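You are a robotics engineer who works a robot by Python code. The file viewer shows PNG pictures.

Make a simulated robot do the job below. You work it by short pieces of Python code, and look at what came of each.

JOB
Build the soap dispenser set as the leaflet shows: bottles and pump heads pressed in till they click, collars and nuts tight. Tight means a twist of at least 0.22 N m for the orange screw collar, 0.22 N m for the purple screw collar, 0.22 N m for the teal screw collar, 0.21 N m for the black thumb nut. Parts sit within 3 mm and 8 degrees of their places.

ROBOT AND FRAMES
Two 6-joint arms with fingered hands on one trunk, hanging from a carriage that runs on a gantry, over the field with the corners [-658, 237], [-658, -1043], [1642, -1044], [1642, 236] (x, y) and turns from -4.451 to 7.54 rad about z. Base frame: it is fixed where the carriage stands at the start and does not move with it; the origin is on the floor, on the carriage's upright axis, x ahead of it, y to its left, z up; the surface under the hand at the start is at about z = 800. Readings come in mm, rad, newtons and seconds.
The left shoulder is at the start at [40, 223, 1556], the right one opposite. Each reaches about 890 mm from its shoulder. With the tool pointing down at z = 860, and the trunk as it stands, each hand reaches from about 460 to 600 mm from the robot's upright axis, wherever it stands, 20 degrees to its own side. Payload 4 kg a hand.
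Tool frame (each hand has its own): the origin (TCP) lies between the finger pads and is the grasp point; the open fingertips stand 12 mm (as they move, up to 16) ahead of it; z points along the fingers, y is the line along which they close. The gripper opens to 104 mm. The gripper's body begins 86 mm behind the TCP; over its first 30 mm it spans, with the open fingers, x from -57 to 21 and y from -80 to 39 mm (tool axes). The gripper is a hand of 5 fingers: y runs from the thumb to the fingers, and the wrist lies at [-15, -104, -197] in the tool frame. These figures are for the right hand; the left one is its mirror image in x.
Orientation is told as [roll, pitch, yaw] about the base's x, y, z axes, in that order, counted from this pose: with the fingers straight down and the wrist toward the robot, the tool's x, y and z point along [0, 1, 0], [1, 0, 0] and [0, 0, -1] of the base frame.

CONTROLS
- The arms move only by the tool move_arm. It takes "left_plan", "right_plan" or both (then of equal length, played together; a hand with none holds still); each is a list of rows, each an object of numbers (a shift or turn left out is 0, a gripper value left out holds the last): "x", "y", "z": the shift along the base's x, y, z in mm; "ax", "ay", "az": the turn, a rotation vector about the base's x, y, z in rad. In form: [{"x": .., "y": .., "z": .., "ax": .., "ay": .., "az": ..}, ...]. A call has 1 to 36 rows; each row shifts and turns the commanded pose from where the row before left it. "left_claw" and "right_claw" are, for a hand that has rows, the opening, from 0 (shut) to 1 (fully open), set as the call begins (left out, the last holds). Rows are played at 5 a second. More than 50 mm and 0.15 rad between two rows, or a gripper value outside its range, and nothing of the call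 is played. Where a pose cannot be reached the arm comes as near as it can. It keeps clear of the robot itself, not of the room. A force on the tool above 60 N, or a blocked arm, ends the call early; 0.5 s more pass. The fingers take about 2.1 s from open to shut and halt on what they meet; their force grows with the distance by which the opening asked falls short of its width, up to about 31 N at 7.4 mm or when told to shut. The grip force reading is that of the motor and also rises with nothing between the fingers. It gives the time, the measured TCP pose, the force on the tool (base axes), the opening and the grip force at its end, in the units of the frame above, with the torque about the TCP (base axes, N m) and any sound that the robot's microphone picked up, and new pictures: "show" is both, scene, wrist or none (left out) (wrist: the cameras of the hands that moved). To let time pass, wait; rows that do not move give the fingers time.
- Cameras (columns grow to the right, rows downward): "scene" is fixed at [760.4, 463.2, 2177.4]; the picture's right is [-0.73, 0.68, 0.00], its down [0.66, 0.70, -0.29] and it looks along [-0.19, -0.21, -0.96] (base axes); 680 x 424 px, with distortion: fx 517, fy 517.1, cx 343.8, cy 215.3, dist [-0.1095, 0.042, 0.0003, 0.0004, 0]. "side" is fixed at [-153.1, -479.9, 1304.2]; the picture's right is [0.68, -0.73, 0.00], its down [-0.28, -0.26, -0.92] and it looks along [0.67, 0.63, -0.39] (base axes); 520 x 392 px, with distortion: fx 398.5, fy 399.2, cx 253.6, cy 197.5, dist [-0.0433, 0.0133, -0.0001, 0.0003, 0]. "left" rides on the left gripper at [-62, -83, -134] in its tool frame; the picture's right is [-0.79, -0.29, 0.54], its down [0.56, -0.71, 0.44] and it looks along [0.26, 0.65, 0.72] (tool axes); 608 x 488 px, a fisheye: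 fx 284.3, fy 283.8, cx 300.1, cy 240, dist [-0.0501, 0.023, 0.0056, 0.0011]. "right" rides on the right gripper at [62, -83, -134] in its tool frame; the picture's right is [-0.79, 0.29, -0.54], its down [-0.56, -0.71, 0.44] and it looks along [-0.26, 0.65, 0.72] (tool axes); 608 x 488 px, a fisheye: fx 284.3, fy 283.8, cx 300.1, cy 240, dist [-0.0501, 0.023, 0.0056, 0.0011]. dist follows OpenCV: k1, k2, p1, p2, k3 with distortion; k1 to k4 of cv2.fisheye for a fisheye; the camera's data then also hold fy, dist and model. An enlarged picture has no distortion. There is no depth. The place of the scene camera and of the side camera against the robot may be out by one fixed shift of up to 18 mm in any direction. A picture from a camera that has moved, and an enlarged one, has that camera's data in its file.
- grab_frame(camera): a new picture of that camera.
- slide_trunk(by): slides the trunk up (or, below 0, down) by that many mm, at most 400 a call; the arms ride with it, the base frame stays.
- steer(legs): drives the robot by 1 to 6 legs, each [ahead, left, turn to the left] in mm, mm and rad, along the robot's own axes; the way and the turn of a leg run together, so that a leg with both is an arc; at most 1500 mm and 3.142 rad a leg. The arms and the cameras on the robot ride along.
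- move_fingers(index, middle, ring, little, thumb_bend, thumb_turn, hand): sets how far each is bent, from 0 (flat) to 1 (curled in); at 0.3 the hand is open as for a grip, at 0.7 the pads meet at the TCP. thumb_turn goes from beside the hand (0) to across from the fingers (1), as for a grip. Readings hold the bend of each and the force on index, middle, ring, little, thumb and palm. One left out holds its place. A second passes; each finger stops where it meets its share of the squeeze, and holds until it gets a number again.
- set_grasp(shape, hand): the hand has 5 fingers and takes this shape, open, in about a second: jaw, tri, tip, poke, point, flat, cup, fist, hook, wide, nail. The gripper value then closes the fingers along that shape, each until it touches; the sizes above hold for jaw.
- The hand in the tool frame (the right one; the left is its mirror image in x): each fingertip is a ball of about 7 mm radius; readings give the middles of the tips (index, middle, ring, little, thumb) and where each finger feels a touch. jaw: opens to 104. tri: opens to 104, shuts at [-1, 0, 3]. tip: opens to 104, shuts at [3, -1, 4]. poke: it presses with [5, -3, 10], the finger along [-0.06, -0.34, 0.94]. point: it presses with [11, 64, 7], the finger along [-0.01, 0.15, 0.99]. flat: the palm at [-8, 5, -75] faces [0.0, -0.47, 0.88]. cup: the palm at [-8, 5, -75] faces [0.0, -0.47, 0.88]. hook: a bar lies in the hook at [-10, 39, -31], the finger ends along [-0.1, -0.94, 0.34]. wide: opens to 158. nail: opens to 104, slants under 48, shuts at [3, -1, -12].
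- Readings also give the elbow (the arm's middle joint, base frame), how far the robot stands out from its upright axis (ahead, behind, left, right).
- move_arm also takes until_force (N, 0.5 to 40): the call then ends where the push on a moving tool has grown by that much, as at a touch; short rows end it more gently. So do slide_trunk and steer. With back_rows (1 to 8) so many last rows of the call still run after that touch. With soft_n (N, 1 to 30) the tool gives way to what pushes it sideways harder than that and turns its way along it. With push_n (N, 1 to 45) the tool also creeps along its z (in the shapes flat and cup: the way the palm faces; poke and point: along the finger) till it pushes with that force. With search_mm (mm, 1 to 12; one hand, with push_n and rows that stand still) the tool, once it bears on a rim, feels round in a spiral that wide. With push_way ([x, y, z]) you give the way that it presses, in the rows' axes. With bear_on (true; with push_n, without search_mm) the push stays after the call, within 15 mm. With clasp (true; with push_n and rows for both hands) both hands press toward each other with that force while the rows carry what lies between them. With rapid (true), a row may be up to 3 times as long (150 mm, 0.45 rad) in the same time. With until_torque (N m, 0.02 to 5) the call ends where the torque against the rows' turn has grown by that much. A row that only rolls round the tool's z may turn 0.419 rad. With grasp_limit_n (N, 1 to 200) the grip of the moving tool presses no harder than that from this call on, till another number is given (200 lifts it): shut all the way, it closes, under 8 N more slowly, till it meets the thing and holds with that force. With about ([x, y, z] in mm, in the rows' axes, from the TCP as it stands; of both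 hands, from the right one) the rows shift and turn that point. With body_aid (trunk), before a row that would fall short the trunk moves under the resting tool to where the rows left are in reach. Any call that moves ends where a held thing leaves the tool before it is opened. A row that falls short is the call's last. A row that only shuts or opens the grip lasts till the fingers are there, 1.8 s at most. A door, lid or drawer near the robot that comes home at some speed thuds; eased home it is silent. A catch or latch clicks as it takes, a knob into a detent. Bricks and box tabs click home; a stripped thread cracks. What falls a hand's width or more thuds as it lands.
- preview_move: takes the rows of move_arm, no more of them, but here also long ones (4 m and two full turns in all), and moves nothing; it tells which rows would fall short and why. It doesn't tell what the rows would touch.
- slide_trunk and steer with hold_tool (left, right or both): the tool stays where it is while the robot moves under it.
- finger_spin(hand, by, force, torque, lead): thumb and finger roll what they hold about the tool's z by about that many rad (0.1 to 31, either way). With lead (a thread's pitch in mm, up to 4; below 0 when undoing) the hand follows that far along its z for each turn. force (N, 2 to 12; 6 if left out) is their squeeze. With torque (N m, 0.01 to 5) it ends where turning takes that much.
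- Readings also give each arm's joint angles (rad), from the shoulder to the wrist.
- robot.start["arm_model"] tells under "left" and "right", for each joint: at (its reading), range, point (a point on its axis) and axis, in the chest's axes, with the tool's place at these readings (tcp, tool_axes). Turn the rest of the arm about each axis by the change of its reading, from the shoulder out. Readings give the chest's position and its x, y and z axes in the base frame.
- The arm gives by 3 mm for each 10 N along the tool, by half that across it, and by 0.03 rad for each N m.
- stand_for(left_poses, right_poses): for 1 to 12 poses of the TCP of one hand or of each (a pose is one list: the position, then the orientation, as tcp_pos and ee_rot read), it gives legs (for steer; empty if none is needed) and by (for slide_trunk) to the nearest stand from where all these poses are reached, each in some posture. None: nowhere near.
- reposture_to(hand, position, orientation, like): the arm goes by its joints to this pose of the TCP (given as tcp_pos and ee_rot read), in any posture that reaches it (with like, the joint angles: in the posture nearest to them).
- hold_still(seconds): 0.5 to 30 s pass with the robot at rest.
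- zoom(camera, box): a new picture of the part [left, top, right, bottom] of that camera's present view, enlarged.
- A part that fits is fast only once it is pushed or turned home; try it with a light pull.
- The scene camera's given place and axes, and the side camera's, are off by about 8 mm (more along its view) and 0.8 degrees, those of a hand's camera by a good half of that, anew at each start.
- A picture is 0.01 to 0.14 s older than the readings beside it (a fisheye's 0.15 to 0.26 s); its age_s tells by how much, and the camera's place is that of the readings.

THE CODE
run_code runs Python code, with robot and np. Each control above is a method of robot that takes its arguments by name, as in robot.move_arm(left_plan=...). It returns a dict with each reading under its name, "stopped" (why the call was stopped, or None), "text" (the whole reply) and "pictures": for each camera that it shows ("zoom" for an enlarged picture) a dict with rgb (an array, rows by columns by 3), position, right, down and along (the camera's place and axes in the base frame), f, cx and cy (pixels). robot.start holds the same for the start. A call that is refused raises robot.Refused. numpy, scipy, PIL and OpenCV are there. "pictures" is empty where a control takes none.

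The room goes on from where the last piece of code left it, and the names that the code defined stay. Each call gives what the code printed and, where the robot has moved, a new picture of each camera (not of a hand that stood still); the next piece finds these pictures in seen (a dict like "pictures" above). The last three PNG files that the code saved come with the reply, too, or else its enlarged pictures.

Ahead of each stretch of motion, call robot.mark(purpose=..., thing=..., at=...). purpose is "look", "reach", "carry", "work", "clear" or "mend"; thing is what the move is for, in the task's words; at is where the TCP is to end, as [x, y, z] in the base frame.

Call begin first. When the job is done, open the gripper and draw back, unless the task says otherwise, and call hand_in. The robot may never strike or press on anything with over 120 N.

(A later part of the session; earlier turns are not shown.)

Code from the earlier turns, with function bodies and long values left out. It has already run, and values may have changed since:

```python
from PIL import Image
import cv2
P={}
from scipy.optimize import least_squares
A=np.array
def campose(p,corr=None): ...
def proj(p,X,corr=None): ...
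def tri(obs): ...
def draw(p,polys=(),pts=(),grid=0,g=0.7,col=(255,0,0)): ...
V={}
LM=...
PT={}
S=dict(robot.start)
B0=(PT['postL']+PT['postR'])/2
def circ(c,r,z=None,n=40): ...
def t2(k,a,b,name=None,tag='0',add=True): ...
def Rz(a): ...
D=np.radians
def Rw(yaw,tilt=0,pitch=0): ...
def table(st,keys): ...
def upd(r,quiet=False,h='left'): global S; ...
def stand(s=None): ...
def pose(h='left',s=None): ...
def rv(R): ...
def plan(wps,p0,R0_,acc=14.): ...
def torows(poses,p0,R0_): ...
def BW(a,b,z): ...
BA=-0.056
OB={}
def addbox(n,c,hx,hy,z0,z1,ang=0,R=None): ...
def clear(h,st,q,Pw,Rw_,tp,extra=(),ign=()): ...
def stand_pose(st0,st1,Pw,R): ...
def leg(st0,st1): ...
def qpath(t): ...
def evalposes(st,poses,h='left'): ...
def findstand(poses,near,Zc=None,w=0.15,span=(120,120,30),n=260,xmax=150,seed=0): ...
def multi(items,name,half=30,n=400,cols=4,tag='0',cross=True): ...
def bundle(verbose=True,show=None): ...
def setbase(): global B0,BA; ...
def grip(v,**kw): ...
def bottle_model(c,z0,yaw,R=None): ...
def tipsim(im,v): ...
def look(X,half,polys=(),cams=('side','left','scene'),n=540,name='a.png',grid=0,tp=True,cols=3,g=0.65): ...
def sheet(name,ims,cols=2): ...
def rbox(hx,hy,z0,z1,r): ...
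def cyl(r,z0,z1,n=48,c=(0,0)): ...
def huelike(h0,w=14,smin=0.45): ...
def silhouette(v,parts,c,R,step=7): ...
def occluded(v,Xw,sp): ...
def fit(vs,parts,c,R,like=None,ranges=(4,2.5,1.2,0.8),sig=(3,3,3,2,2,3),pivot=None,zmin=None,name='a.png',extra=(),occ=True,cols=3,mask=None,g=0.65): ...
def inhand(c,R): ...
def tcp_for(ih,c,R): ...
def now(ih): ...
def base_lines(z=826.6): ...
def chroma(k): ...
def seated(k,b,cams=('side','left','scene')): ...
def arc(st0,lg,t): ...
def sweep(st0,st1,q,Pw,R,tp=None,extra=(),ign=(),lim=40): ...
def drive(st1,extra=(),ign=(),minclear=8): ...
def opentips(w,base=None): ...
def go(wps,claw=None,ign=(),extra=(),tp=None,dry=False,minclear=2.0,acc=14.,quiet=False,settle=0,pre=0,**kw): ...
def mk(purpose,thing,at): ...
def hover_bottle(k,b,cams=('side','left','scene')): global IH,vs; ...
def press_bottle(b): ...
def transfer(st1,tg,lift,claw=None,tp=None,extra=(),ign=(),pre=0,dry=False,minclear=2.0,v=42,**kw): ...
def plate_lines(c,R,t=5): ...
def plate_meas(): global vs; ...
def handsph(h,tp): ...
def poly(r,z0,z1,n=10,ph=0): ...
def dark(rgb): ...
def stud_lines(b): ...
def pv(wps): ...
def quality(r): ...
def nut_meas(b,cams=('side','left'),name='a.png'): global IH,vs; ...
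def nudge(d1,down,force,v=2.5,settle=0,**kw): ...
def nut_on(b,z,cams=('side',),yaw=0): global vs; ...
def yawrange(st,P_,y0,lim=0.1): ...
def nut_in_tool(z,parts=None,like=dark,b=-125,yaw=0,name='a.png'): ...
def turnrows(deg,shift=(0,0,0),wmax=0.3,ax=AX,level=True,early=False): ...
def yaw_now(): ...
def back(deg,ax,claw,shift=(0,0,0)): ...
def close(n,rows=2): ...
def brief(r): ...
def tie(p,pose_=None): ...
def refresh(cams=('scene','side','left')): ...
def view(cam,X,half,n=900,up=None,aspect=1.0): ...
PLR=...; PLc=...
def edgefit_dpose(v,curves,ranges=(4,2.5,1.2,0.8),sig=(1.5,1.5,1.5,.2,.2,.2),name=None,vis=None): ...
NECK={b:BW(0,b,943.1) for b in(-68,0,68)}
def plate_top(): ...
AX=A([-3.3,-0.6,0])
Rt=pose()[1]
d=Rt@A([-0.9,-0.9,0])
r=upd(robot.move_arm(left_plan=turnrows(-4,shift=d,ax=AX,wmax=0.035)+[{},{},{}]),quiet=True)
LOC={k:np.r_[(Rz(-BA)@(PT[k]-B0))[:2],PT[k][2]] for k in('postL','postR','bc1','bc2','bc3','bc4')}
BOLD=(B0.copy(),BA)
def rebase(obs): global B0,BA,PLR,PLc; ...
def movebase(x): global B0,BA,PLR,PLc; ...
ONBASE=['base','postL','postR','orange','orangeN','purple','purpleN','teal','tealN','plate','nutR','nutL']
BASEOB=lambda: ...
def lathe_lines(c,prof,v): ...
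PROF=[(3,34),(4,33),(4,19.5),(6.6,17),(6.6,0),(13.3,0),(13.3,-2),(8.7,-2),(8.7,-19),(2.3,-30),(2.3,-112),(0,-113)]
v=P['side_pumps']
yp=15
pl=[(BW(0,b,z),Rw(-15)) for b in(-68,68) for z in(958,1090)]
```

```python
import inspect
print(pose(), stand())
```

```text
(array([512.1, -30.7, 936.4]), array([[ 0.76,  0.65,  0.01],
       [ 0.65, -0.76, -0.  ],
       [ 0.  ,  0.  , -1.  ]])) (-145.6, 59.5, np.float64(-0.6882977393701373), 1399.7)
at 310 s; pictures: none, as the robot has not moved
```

```python
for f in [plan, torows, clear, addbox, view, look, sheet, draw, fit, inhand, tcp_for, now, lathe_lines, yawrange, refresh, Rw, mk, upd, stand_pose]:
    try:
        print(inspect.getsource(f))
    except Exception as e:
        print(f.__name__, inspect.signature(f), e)
print({k:(np.round(v[0],1) if hasattr(v[0],'__len__') else v[0],v[1:]) for k,v in OB.items()})
print(PT); print(NECK); print(ONBASE)
refresh()
```

```text
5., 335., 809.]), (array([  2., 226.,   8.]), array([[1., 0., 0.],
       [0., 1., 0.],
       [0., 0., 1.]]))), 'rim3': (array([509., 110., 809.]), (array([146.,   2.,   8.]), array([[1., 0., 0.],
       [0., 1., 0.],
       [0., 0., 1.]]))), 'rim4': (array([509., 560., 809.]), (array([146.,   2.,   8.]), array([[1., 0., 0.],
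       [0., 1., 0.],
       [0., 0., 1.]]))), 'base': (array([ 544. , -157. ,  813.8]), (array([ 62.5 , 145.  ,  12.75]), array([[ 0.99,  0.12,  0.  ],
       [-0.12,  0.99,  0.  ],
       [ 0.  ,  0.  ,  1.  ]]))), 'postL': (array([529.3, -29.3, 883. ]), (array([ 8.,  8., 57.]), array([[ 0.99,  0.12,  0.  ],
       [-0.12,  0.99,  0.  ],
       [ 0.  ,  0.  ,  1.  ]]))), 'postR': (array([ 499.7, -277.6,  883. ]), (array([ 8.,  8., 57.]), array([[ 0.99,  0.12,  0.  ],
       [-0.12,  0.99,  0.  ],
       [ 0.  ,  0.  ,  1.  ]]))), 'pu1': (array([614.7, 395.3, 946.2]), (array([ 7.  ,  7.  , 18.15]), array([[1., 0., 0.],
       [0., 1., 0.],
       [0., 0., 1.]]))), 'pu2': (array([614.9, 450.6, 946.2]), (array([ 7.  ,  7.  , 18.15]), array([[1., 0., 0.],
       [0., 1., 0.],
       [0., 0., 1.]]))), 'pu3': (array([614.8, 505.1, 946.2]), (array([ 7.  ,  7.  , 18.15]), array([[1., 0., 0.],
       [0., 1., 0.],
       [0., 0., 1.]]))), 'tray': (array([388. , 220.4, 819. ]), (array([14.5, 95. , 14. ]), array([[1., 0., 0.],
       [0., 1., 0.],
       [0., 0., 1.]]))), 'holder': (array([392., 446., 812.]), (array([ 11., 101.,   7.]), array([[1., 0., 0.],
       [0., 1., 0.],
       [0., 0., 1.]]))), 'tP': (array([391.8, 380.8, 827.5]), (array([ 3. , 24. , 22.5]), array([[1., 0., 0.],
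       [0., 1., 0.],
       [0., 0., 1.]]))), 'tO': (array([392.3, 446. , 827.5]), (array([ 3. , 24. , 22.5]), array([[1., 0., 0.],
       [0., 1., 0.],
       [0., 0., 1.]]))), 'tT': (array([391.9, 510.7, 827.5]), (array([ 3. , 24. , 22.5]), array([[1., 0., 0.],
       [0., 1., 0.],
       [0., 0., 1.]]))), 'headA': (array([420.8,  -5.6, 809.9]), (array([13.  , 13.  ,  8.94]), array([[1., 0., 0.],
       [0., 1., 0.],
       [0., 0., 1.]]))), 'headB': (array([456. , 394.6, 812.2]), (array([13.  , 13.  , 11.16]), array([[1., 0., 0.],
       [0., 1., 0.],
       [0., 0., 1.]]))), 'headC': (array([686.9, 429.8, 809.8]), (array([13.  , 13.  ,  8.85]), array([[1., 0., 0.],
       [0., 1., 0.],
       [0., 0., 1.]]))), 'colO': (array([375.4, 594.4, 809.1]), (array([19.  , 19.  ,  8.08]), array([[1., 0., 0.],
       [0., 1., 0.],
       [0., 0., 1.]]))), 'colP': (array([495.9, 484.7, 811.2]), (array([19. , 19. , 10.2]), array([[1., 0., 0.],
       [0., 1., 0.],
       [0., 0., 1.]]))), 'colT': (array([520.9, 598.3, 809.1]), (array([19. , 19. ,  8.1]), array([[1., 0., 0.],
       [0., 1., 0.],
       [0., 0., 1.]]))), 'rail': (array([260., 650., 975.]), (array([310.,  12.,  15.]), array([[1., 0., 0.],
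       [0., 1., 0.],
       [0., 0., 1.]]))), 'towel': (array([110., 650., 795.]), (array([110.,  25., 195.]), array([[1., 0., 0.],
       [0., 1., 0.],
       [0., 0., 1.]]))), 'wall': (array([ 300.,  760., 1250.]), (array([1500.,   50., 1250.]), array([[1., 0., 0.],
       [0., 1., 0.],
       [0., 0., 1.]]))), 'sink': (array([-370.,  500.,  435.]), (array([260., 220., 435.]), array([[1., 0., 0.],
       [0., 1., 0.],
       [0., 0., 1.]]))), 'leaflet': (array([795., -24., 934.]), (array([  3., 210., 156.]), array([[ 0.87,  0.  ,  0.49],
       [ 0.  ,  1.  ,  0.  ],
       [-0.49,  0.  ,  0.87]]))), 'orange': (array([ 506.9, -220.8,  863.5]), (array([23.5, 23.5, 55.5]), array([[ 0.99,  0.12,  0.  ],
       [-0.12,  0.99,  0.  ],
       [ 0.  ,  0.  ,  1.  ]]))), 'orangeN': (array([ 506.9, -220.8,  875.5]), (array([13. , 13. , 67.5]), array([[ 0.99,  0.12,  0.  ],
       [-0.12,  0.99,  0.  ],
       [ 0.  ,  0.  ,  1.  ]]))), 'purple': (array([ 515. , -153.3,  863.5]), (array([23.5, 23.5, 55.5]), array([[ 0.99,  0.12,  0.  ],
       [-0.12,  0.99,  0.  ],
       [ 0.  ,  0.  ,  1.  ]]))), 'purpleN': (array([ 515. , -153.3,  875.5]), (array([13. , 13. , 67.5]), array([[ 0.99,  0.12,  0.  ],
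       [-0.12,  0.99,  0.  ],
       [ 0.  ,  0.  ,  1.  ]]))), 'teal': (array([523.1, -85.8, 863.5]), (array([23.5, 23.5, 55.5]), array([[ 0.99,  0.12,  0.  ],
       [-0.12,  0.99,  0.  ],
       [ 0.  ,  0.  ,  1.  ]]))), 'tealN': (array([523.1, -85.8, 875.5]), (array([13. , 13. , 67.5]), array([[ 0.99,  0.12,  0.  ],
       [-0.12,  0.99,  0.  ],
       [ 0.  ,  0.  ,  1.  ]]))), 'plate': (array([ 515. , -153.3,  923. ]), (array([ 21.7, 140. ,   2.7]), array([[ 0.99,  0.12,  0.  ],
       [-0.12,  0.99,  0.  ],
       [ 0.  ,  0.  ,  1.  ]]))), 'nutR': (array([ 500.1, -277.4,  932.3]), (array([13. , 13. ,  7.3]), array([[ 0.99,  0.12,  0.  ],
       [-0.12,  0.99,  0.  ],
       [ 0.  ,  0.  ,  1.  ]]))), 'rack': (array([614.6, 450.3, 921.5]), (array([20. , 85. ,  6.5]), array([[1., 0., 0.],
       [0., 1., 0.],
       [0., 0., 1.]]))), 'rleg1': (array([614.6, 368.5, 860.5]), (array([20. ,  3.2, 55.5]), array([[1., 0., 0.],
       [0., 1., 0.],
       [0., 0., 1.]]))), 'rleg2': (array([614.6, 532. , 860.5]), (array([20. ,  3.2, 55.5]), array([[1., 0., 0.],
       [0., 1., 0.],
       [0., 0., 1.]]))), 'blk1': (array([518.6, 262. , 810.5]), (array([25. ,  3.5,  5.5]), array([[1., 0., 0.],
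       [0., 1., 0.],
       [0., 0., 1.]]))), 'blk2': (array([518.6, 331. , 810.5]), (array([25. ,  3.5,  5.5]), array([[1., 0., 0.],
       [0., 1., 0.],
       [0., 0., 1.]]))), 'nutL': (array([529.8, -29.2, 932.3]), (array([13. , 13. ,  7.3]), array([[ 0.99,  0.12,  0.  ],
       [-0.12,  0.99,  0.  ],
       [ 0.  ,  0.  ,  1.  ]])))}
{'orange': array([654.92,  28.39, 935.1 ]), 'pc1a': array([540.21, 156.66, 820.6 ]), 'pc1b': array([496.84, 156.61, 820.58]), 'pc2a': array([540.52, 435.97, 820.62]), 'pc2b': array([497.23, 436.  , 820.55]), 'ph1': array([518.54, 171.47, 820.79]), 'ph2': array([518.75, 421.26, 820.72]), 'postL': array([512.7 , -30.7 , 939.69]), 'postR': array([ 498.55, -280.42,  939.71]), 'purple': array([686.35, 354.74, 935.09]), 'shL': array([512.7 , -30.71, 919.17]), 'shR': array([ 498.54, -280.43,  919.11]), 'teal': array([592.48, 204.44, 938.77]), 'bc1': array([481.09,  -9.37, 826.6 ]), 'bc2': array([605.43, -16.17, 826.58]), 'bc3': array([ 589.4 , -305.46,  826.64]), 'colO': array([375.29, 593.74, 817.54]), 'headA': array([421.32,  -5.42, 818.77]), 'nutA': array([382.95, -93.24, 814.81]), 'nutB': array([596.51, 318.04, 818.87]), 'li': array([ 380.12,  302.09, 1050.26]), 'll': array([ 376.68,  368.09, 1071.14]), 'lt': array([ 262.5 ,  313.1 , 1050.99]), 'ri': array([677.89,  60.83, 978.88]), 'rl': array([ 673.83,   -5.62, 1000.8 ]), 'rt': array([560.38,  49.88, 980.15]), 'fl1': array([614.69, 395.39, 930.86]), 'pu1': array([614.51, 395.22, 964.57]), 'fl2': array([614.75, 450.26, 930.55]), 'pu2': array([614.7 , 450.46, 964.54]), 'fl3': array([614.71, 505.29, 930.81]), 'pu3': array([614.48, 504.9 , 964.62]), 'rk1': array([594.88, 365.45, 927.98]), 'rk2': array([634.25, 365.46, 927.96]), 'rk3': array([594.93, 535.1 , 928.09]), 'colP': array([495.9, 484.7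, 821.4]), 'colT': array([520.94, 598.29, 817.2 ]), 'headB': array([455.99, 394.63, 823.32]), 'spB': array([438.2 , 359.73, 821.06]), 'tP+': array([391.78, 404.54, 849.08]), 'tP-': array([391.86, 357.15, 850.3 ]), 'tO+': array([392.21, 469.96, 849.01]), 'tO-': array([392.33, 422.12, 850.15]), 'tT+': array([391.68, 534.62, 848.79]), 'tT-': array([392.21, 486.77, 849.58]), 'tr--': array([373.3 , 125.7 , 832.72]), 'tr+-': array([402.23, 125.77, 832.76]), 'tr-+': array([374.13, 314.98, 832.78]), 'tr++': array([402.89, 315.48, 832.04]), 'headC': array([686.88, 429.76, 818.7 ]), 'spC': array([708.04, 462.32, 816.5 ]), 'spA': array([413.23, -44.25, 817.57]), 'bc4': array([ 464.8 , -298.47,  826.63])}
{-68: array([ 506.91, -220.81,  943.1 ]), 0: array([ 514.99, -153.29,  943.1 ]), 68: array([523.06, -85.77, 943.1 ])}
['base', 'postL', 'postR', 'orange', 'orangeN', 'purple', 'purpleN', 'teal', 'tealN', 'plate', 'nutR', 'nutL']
at 310 s; pictures: none, as the robot has not moved
```

```python
from PIL import Image
for c in ['scene','side','left']:
    p=robot.grab_frame(camera=c)['pictures'][c]
    Image.fromarray(p['rgb']).resize((p['rgb'].shape[1]*2,p['rgb'].shape[0]*2),Image.LANCZOS).save(c+'.png')
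print(S['text'])
```

```text
time_s: 310.1
left_tcp_pos: [512.1, -30.7, 936.4]
left_ee_rot: [0.004, -0.004, -0.866]
left_force: [-0.5, -0.9, 0.2]
left_mean force: [-0.33, -0.08, 0.26]
left_moment: [0.0, 0.0, 0.02]
left_gripper_width: 30.5
left_finger_force: 0.0
left_shape: tip
left_bend: [0.58, 0.93, 0.95, 0.96, 0.59, 1.0]
left_finger forces: [0.1, 0.1, 0.1, 0.0, 0.0, 0.0]
left_fingertips: [[-8.9, 22.2, 3.6], [9.6, -3.5, -47.6], [26.0, -7.1, -55.3], [42.7, -9.8, -61.3], [-0.5, -23.1, 2.7]]
left_joint angles: [0.264, 0.258, 0.0, 1.574, 0.37, -1.196, -0.185]
left_elbow: [172.2, 198.5, 1084.8]
right_tcp_pos: [-137.4, -339.0, 898.4]
right_ee_rot: [-0.367, -0.147, -1.13]
right_force: [0.4, -0.3, 0.0]
right_mean force: [0.0, -0.24, -0.33]
right_moment: [0.01, -0.03, 0.01]
right_gripper_width: 103.5
right_finger_force: 0.1
right_shape: jaw
right_bend: [0.3, 0.3, 0.3, 0.3, 0.3, 0.98]
right_finger forces: [0.0, 0.0, 0.0, 0.0, 0.0, 0.0]
right_fingertips: [[10.3, 58.8, 3.7], [-9.6, 59.4, 4.2], [-31.3, 59.3, 0.0], [-55.3, 54.2, -19.3], [0.0, -60.2, 1.6]]
right_joint angles: [-0.654, 0.133, 0.0, 2.33, 2.529, 1.164, -2.59]
right_elbow: [-427.1, -55.9, 1111.8]
left joints allow a turn about the tool's z of: [1.571, -2.618]
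trunk travel left (down, up): [-573.0, 227.0]
robot x, y, heading: [-145.9, 56.9, -0.689]
stands out: [612.0, 209.0, 420.0, 375.0]
chest position: [-145.6, 59.5, 1399.7]
chest axes: [[0.7723, -0.6352, 0.0], [0.6352, 0.7723, 0.0], [0.0, 0.0, 1.0]]
at 310 s; pictures: scene.png, side.png, left.png
```

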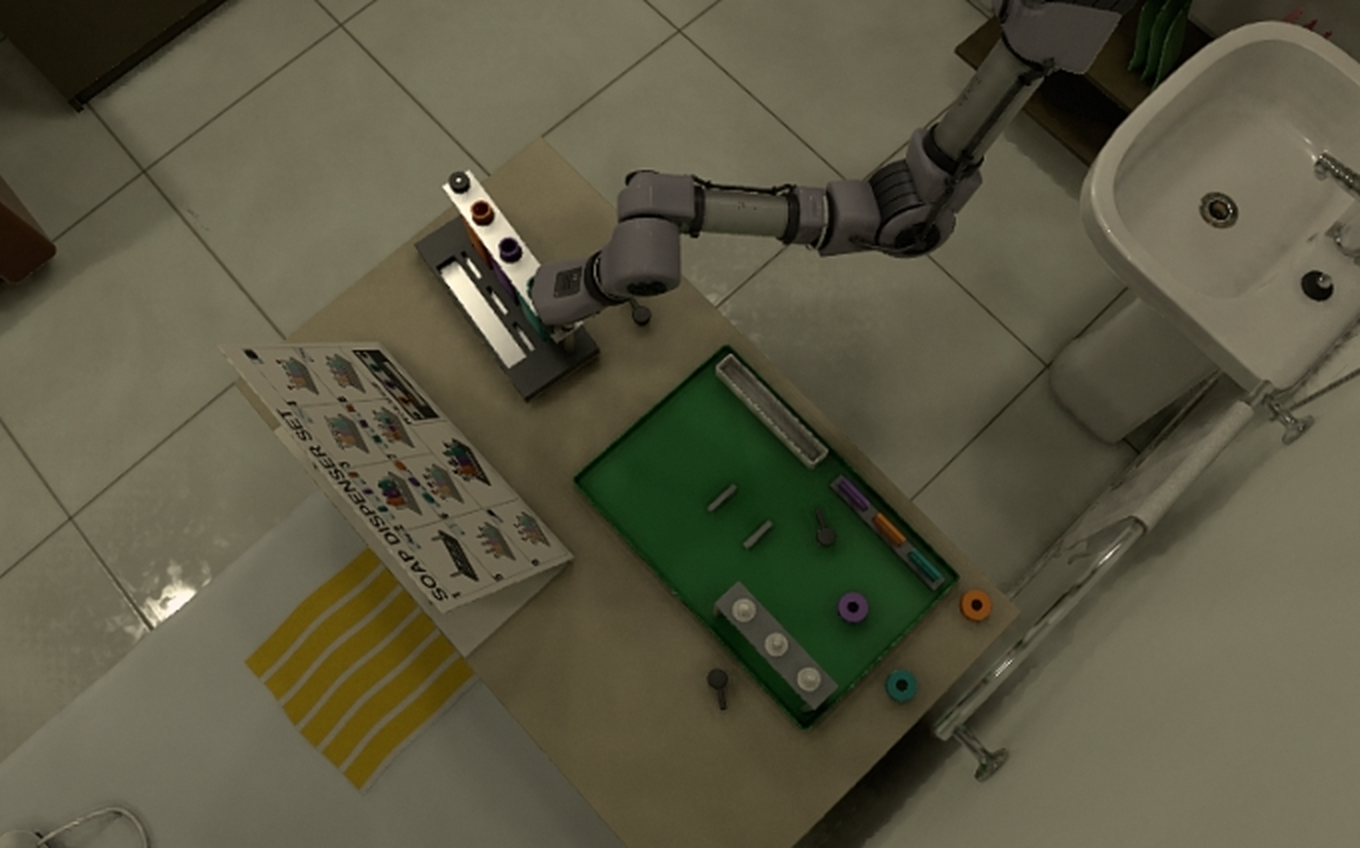

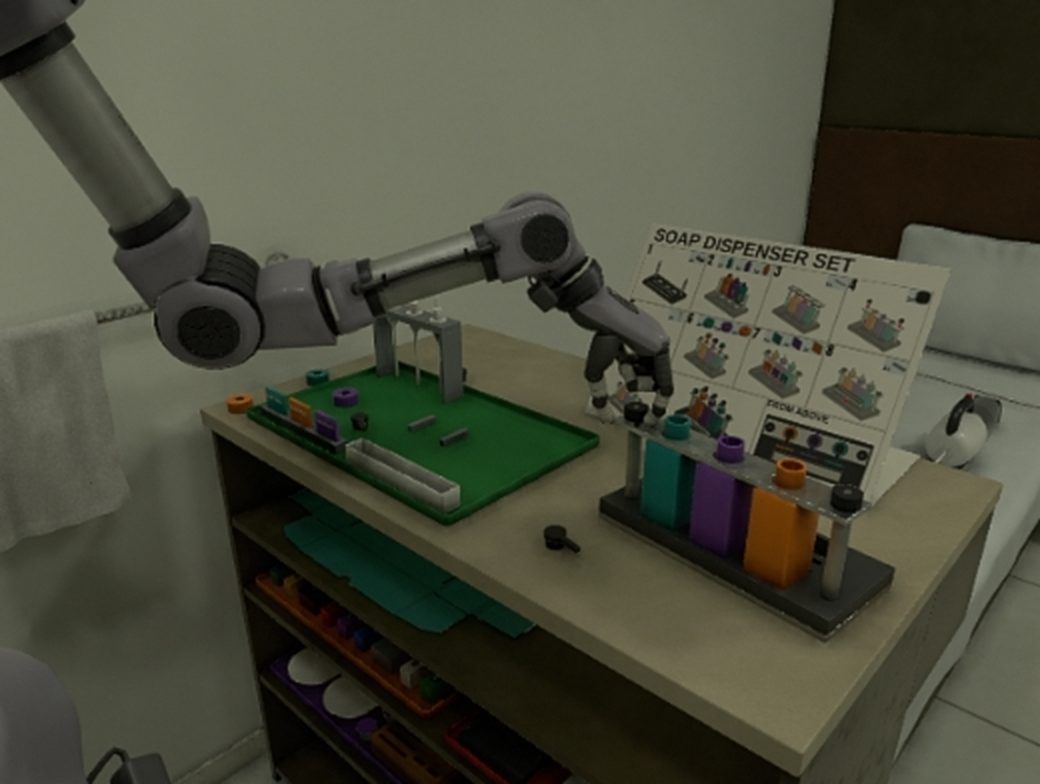

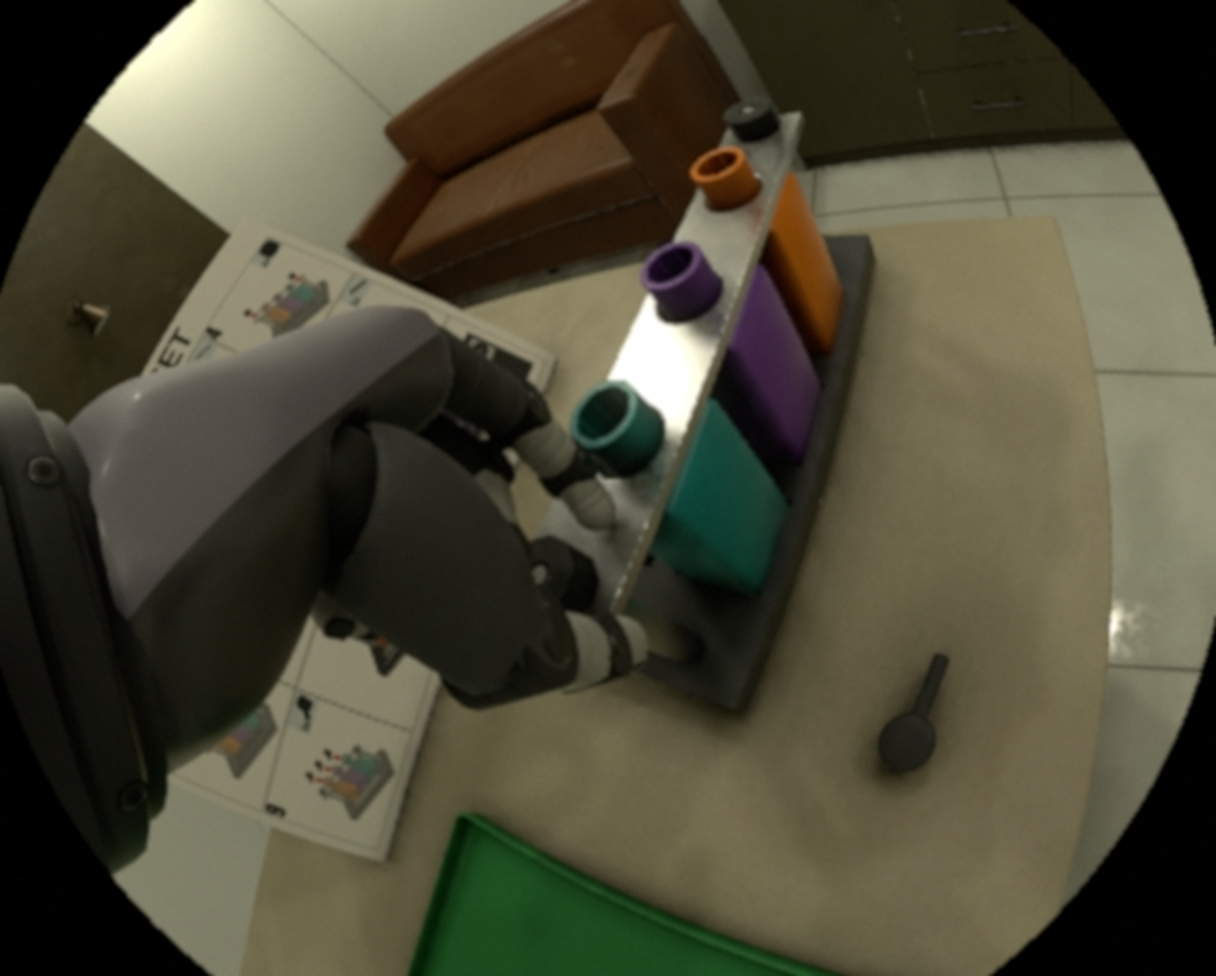

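```python
PC=A([-3,-0.7,3.5])   # tip pinch centre in tool frame
def pinch_tcp(c,R): return A(c,float)-R@PC
FL=[A([614.7,395.35,930.8]),A([614.75,450.3,930.8]),A([614.7,505.2,930.8])]
def rackposes(yaw,idx=(0,1,2)):
    R=Rw(yaw); out=[]
    for i in idx:
        p=pinch_tcp(FL[i]+[0,0,10.2],R); out+=[(p,R),(p+[0,0,150],R)]
    return out
def neckposes(yaw,bs=(-68,0,68)):
    R=Rw(yaw); out=[]
    for b in bs:
        p=pinch_tcp(NECK[b]+[0,0,12.2],R); out+=[(p+[0,0,137],R),(p,R)]
    return out
for st in [(-60,28,D(-15),1400),(-100,30,D(-15),1400),(-120,50,D(-10),1400),(-145,59,D(-10),1400),(-145,59,D(0),1400),(-100,59,D(-10),1400)]:
    for yaw in (12,25):
        print(np.round([st[0],st[1],np.degrees(st[2])]),yaw,evalposes(st,rackposes(yaw)))
for st in [(-145,59,D(-39),1400),(-145,59,D(-50),1400),(-145,59,D(-58),1400),(-100,30,D(-58),1400),(-150,0,D(-45),1400),(-150,0,D(-52),1400),(-200,0,D(-50),1400)]:
    for yaw in (-15,-30):
        print(np.round([st[0],st[1],np.degrees(st[2])]),yaw,evalposes(st,neckposes(yaw)))
```

```text
[-60.  28. -15.] 12 [0.6  0.56 0.59 0.48 0.47 0.4 ]
[-60.  28. -15.] 25 [0.6  0.47 0.6  0.52 0.52 0.44]
[-100.   30.  -15.] 12 [0.58 0.6  0.47 0.54 0.33 0.45]
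[-100.   30.  -15.] 25 [0.59 0.54 0.51 0.57 0.38 0.48]
[-120.   50.  -10.] 12 [0.44 0.6  0.33 0.56 0.13 0.45]
[-120.   50.  -10.] 25 [0.43 0.6  0.34 0.57 0.18 0.48]
[-145.   59.  -10.] 12 [ 0.26  0.55  0.08  0.46 -0.3   0.34]
[-145.   59.  -10.] 25 [ 0.24  0.55  0.1   0.48 -0.3   0.37]
[-145.   59.    0.] 12 [-0.3   0.33 -0.3   0.22 -0.3  -0.3 ]
[-145.   59.    0.] 25 [-0.3   0.32 -0.3   0.22 -0.3  -0.02]
[-100.   59.  -10.] 12 [0.57 0.58 0.48 0.6  0.35 0.53]
[-100.   59.  -10.] 25 [0.56 0.55 0.49 0.6  0.38 0.56]
[-145.   59.  -39.] -15 [0.1  0.13 0.21 0.22 0.38 0.35]
[-145.   59.  -39.] -30 [0.16 0.18 0.29 0.28 0.42 0.43]
[-145.   59.  -50.] -15 [0.38 0.36 0.36 0.48 0.32 0.6 ]
[-145.   59.  -50.] -30 [0.45 0.42 0.39 0.56 0.39 0.6 ]
[-145.   59.  -58.] -15 [0.35 0.56 0.29 0.6  0.34 0.6 ]
[-145.   59.  -58.] -30 [0.39 0.6  0.38 0.6  0.26 0.6 ]
[-100.   30.  -58.] -15 [0.25 0.49 0.21 0.6  0.16 0.57]
[-100.   30.  -58.] -30 [ 0.3   0.59  0.32  0.6  -0.3   0.51]
[-150.    0.  -45.] -15 [0.36 0.33 0.36 0.48 0.33 0.6 ]
[-150.    0.  -45.] -30 [0.44 0.4  0.38 0.57 0.41 0.6 ]
[-150.    0.  -52.] -15 [0.35 0.51 0.3  0.6  0.36 0.6 ]
[-150.    0.  -52.] -30 [0.38 0.59 0.39 0.6  0.27 0.6 ]
[-200.    0.  -50.] -15 [0.45 0.56 0.4  0.6  0.43 0.6 ]
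[-200.    0.  -50.] -30 [0.48 0.6  0.47 0.6  0.47 0.6 ]
at 310 s; pictures: none, as the robot has not moved
```

```python
print(list(OB.keys())[:12])
ST_R=(-95,35,D(-13),1400); ST_N=(-125,35,D(-52),1400)
print(evalposes(ST_R,rackposes(15)),evalposes(ST_N,neckposes(-24)))
RP=Rw(15); G1=pinch_tcp(FL[0]+[0,0,10.2],RP); print(G1)
p0,R_=pose()
lift=[(p0+[-2,0,60],R_,25,25)]
q=transfer(ST_R,(G1+[0,0,52],RP),lift,dry=True)
```

```text
['table', 'gtray', 'rim1', 'rim2', 'rim3', 'rim4', 'base', 'postL', 'postR', 'pu1', 'pu2', 'pu3']
[0.6  0.57 0.5  0.58 0.37 0.49] [0.38 0.43 0.32 0.6  0.35 0.6 ]
[614.6  398.43 944.5 ]
   arm first to [651.6   69.01 996.2 ] [  0.   0. -11.]
left 10 rows; unreachable [] margins [1.42 0.67 0.82 2.48 0.67 2.62] min|q6| 1.18 max dq 0.10 near: {'postL': (10.4, 'hand11', 0), 'teal': (19.5, 'hand11', 0), 'tealN': (11.6, 'hand11', 0), 'plate': (11.5, 'hand11', 0), 'nutL': (6.0, 'hand11', 0)}
sweep [56.72  0.38  0.46] near: {'pu1': (24.2, 'l:hand27', 0.96)}
at 310 s; pictures: none, as the robot has not moved
```

```python
mk('reach','pump',G1)
r=transfer(ST_R,(G1+[0,0,52],RP),lift)
hold=pose(); print(hold[0]-(G1+[0,0,52]),yaw_now())
refresh()
PROF=[(0,33.7),(4,33.7),(4,19.5),(6.6,17),(6.6,0),(13.3,0),(13.3,-2),(8.7,-2),(8.7,-23),(2.3,-36),(2.3,-123),(0,-123)]
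ims=[]
for c in ('side','left','scene'):
    v=view(c,FL[0]+[0,0,35],60,540); ims.append(tipsim(draw(v,lathe_lines(FL[0],PROF,v)),v))
sheet('a.png',ims,3)
```

```text
arm first to [651.6   69.01 996.2 ] [  0.   0. -11.]
left 10 rows; unreachable [] margins [1.42 0.67 0.82 2.48 0.67 2.62] min|q6| 1.18 max dq 0.10 near: {'postL': (10.4, 'hand11', 0), 'teal': (19.5, 'hand11', 0), 'tealN': (11.6, 'hand11', 0), 'plate': (11.5, 'hand11', 0), 'nutL': (6.0, 'hand11', 0)}
sweep [56.72  0.38  0.46] near: {'pu1': (24.2, 'l:hand27', 0.96)}
left 10 rows; unreachable [] margins [1.42 0.67 0.82 2.48 0.67 2.62] min|q6| 1.18 max dq 0.10 near: {'postL': (10.4, 'hand11', 0), 'teal': (19.5, 'hand11', 0), 'tealN': (11.6, 'hand11', 0), 'plate': (11.5, 'hand11', 0), 'nutL': (6.0, 'hand11', 0)}
t 312.6 stop: None | tcp [650.8, 69.5, 996.9] rot [ -0.2  -0.1 -11.5] F [0.5, 0.6, 0.0] M [0.0, -0.02, -0.05] w 30.5 gf 0.1 [0.1, 0.1, 0.0, 0.1, 0.1, 0.0]
   >> left joints allow a turn about the tool's z of: [1.222, -1.396]
   off target [-0.8   0.49  0.7 ] [-0.18 -0.02 -0.02]
sweep [56.81  0.42  0.46] near: {'pu1': (24.2, 'l:hand11', 1.0)}
t 314.4 stop: None | tcp [617.5, 389.7, 997.2] rot [-0.2 -0.1 14.2] F [-0.2, 0.0, 0.4] M [0.02, 0.01, 0.0] w 30.5 gf 0.1 [0.0, 0.1, 0.0, 0.0, 0.0, 0.0]
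   stand [ -95.5   34.7  -13.7 1400.7]
[ 2.9  -8.73  0.7 ] 14.209353319244416
at 314 s; pictures: scene, right, left, side, a.png
```

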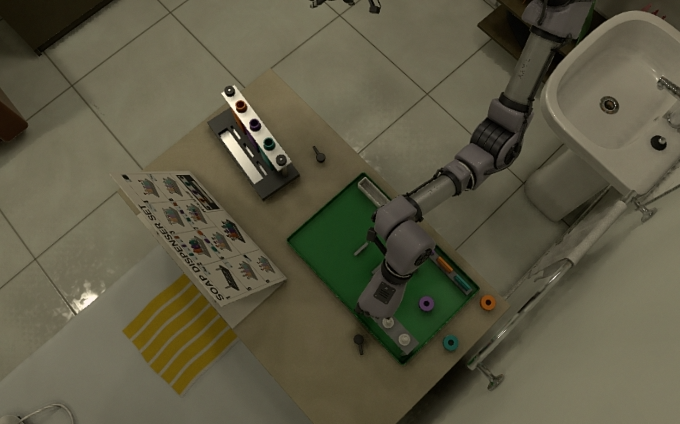

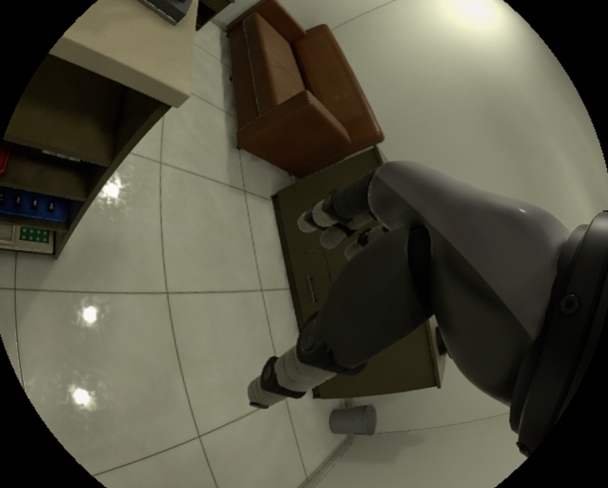

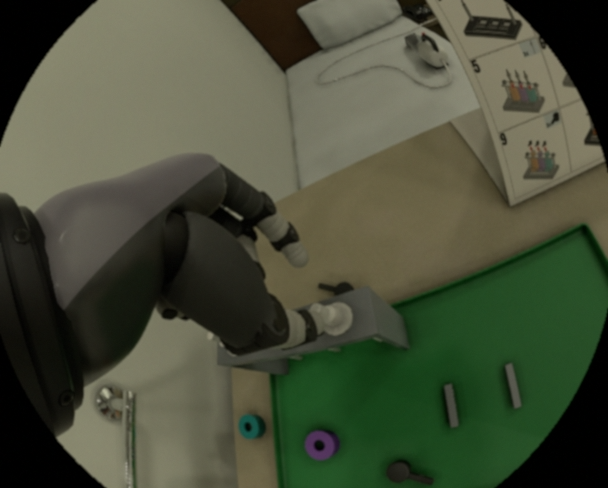

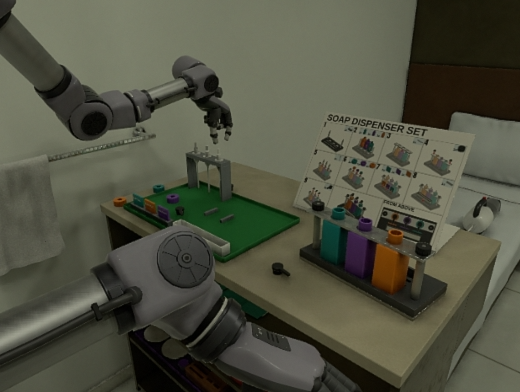

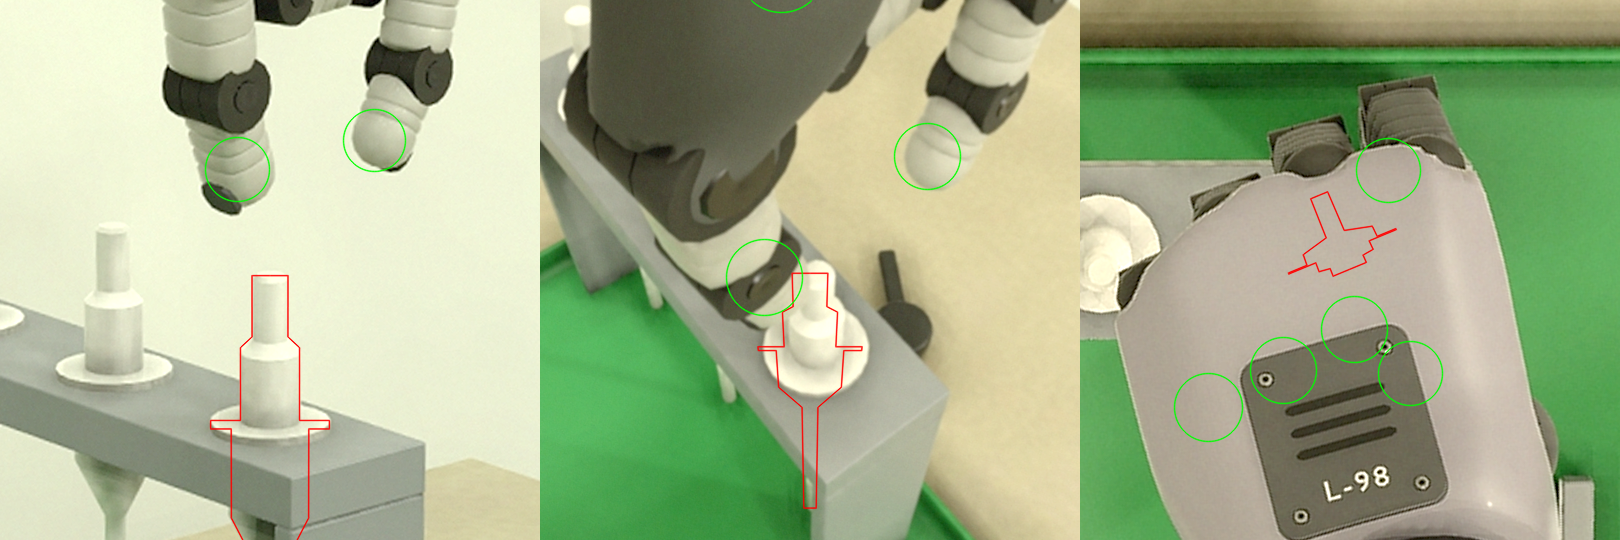

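```python
GZ=11.2
G1=pinch_tcp(FL[0]+[-0.5,0.3,GZ],RP)
r=go([(G1+[0,0,28],RP,14,14),(G1,RP,10)],ign=('pu1','rack'),acc=6,minclear=0)
r=close(8); brief(r); print(S['left_fingertips'])
refresh()
ims=[]
for c in ('side','left','scene'):
    v=view(c,FL[0]+[0,0,15],45,540); ims.append(tipsim(draw(v,lathe_lines(FL[0],PROF,v)),v))
sheet('a.png',ims,3)
```

```text
left 6 rows; unreachable [] margins [1.63 0.81 1.1  2.71 0.84 2.62] min|q6| 1.03 max dq 0.03 near: {'pu2': (16.5, 'hand21', 5)}
t 315.9 stop: None | tcp [613.6, 398.4, 946.9] rot [-0.1 -0.1 14.7] F [0.2, 0.3, 0.3] M [0.02, 0.0, 0.01] w 30.5 gf 0.0 [0.0, 0.0, 0.0, 0.0, 0.0, 0.0]
   >> left joints allow a turn about the tool's z of: [1.047, -1.222]
   off target [-0.5  -0.33  1.4 ] [-0.1  -0.08 -0.33]
t 317.8 yaw 14.8 z 946.1 toolF [-0.06 -0.95 -0.5 ] Mz -0.01 w 7.6 [6.8, 0.0, 0.0, 0.0, 7.3, 0.1] |  []
[[-6.4, 10.3, 4.2], [10.1, -3.6, -52.8], [26.2, -7.4, -61.4], [42.1, -10.0, -66.1], [1.3, -10.3, 3.3]]
at 318 s; pictures: scene, left, side, a.png
```

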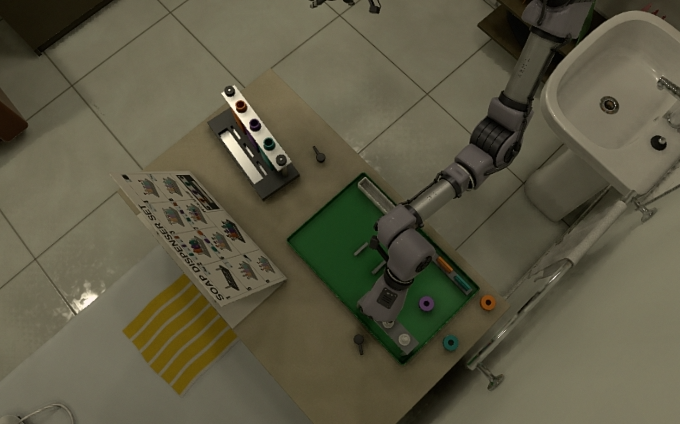

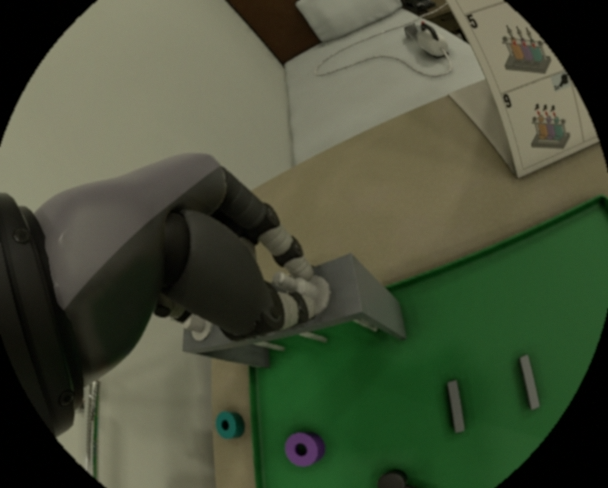

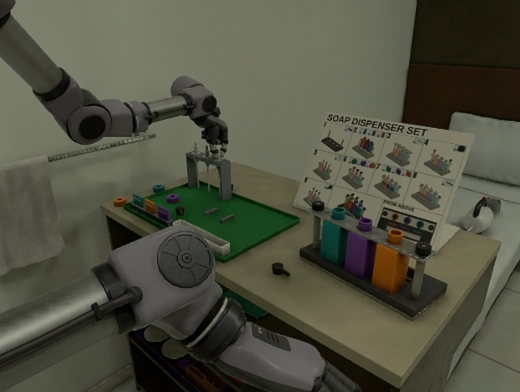

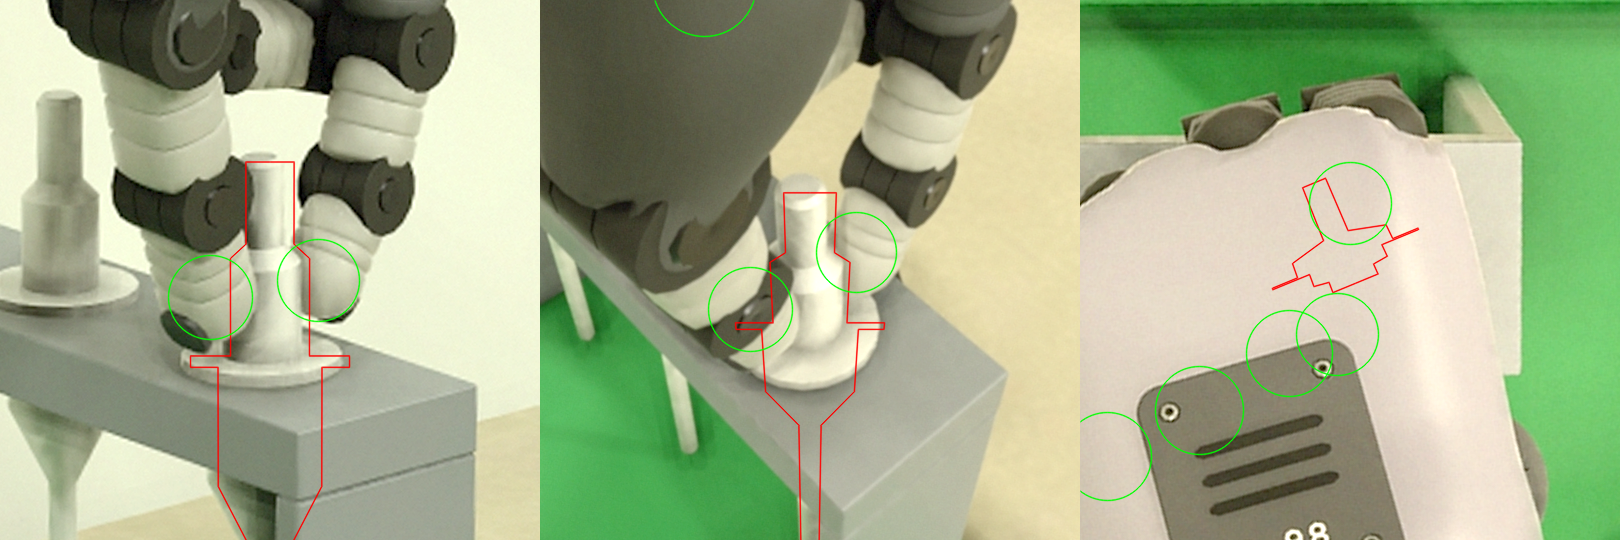

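```python
EXP=[(PC+[0,0,GZ+z],rr) for z,rr in [(0,13),(12,9),(25,8),(45,3),(65,3),(85,3),(105,3),(120,3)]]
OB.pop('pu1',None)
RN=Rw(-24)
def hoverP(b): return pinch_tcp(NECK[b]+[0,0,123+GZ+14],RN)
def seatP(b): return pinch_tcp(NECK[b]+[0,0,2+GZ],RN)
p0,R_=pose()
lift=[(p0+[0,0,30],R_,10,5),(p0+[0,0,152],R_,30,18)]
q=transfer(ST_N,(hoverP(-68),RN),lift,extra=EXP,ign=('rack','rleg1','gtray'),dry=True)
```

```text
arm first to [ 558.76  229.34 1095.5 ] [ 0.  0. 14.]
left 14 rows; unreachable [] margins [1.63 0.48 0.81 2.65 0.38 2.58] min|q6| 1.06 max dq 0.10 near: {'table': (16.0, 'held', 0), 'pu2': (24.7, 'hand21', 0)}
sweep [-25.57 -16.    -0.67] near: {'plate': (32.1, 'l:held', 1.0), 'nutL': (28.5, 'l:held', 0.58), 'postL': (32.6, 'l:held', 0.58), 'tealN': (22.3, 'l:held', 0.71), 'teal': (39.1, 'l:held', 0.75), 'purpleN': (15.1, 'l:held', 0.88), 'purple': (38.8, 'l:held', 0.88), 'orangeN': (14.8, 'l:held', 1.0), 'orange': (38.8, 'l:held', 1.0)}
at 318 s; pictures: none, as the robot has not moved
```

```python
mk('carry','pump',seatP(-68))
r=transfer(ST_N,(hoverP(-68),RN),lift,extra=EXP,ign=('rack','rleg1','gtray'))
print(pose()[0]-hoverP(-68),yaw_now(),S['left_fingertips'])
refresh()
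def pumpnow():
    p,R=pose(); return p+R@PC-[0,0,GZ]
c=pumpnow(); ims=[]
for cam,X,hf in (('side',c+[0,0,-55],100),('left',c+[0,0,-55],100),('scene',c+[0,0,-55],100)):
    v=view(cam,X,hf,560); ims.append(tipsim(draw(v,lathe_lines(c,PROF,v)+[circ(NECK[-68],10.2)]),v))
sheet('a.png',ims,3)
```

```text
arm first to [ 558.76  229.34 1095.5 ] [ 0.  0. 14.]
left 14 rows; unreachable [] margins [1.63 0.48 0.81 2.65 0.38 2.58] min|q6| 1.06 max dq 0.10 near: {'table': (16.0, 'held', 0), 'pu2': (24.7, 'hand21', 0)}
sweep [-25.57 -16.    -0.67] near: {'plate': (32.1, 'l:held', 1.0), 'nutL': (28.5, 'l:held', 0.58), 'postL': (32.6, 'l:held', 0.58), 'tealN': (22.3, 'l:held', 0.71), 'teal': (39.1, 'l:held', 0.75), 'purpleN': (15.1, 'l:held', 0.88), 'purple': (38.8, 'l:held', 0.88), 'orangeN': (14.8, 'l:held', 1.0), 'orange': (38.8, 'l:held', 1.0)}
left 14 rows; unreachable [] margins [1.63 0.48 0.81 2.65 0.38 2.58] min|q6| 1.06 max dq 0.10 near: {'table': (16.0, 'held', 0), 'pu2': (24.7, 'hand21', 0)}
t 321.1 stop: None | tcp [559.6, 229.4, 1094.8] rot [ 0.   0.3 14.9] F [0.6, 0.5, -0.6] M [-0.01, -0.03, -0.01] w 8.7 gf 8.6 [7.3, 0.0, 0.0, 0.0, 7.3, 0.0]
   >> left joints allow a turn about the tool's z of: [1.92, -1.222]
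   off target [ 0.84  0.06 -0.7 ] [-0.09  0.33  0.53]
sweep [-25.51 -16.09  -0.67] near: {'plate': (31.4, 'l:held', 0.83), 'nutL': (28.1, 'l:held', 0.58), 'postL': (32.2, 'l:held', 0.58), 'tealN': (21.8, 'l:held', 0.71), 'teal': (38.4, 'l:held', 0.75), 'purpleN': (14.4, 'l:held', 0.88), 'purple': (38.1, 'l:held', 0.79), 'orangeN': (14.1, 'l:held', 1.0), 'orange': (38.1, 'l:held', 0.96)}
t 323.4 stop: None | tcp [506.8, -223.5, 1095.2] rot [  0.    0.3 -23.9] F [0.4, 0.1, 0.4] M [0.01, 0.03, -0.02] w 9.3 gf 7.8 [7.6, 0.0, 0.0, 0.0, 7.6, 0.0]
   stand [-124.5   35.3  -52.5 1400.7]
[-1.97 -5.15  0.4 ] -23.94963583646841 [[-5.8, 9.9, 3.3], [9.9, -3.5, -57.2], [26.9, -4.3, -65.3], [43.5, -6.7, -69.8], [0.0, -12.2, 3.1]]
at 323 s; pictures: scene, right, left, side, a.png
```

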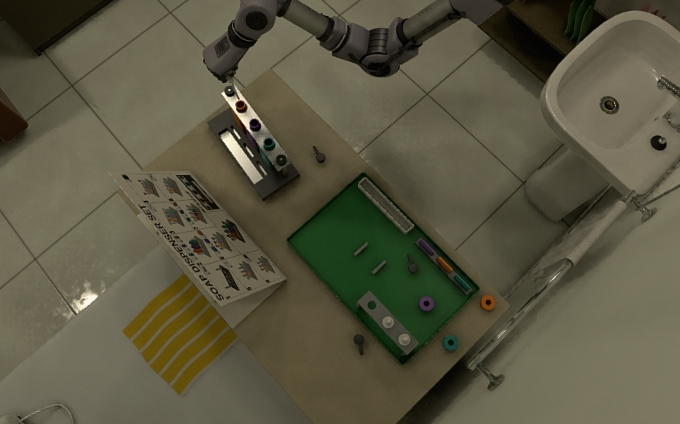

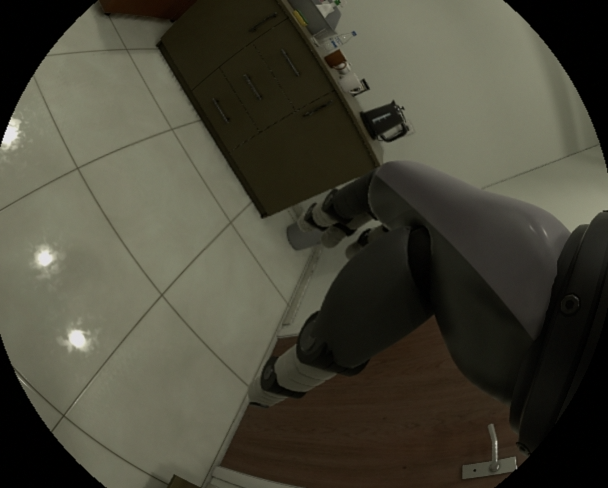

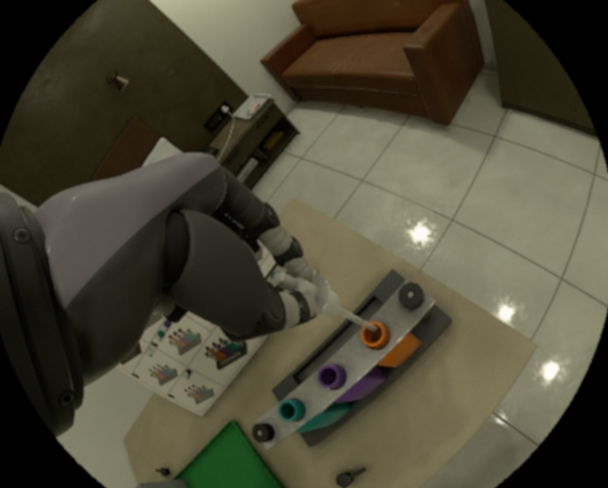

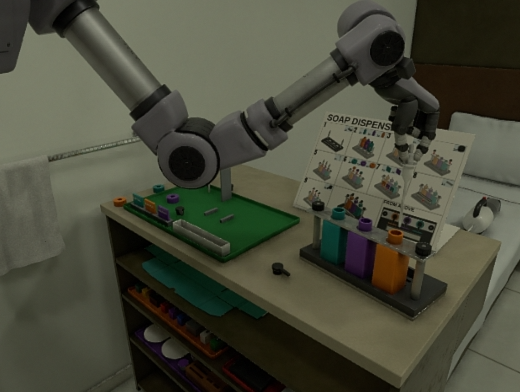

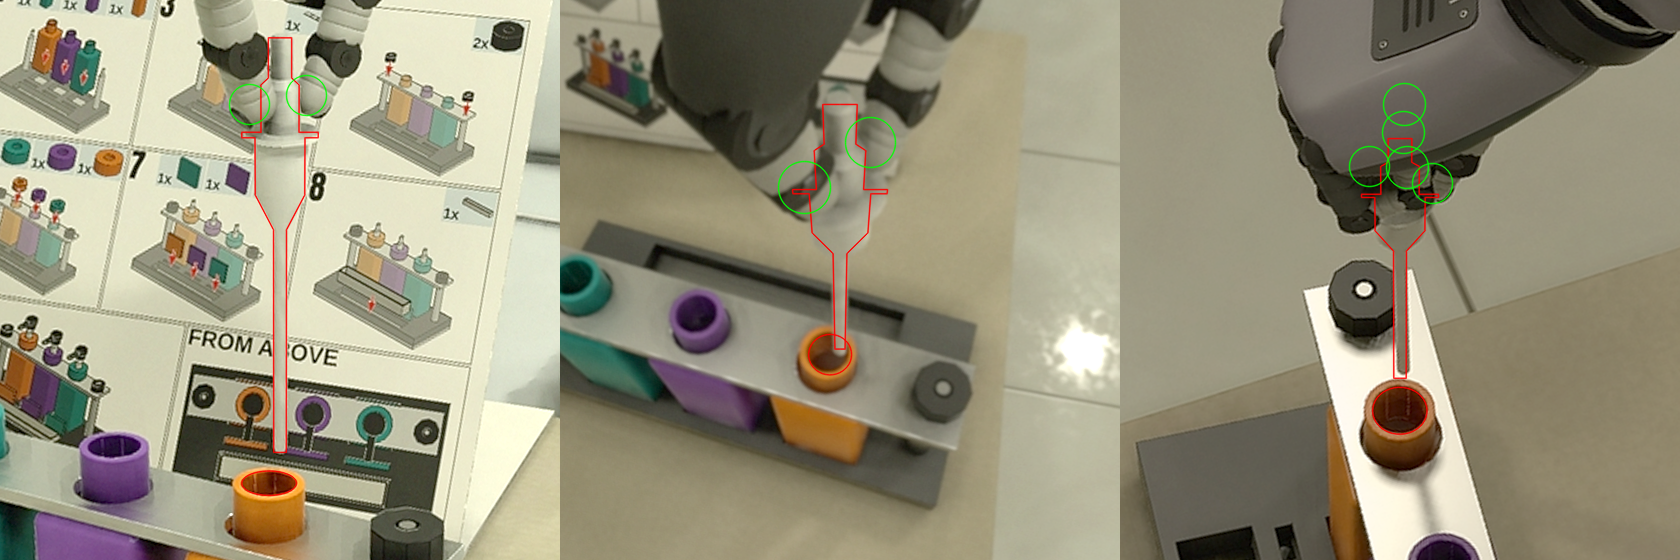

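```python
vs={cam:view(cam,c+[0,0,-55],100,560) for cam in ('side','scene')}
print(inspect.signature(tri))
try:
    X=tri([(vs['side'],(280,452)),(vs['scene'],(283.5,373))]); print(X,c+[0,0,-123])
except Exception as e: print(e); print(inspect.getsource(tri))
```

```text
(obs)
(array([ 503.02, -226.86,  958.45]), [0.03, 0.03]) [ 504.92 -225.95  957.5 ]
at 323 s; pictures: 747_zoom.png, 748_zoom.png
```

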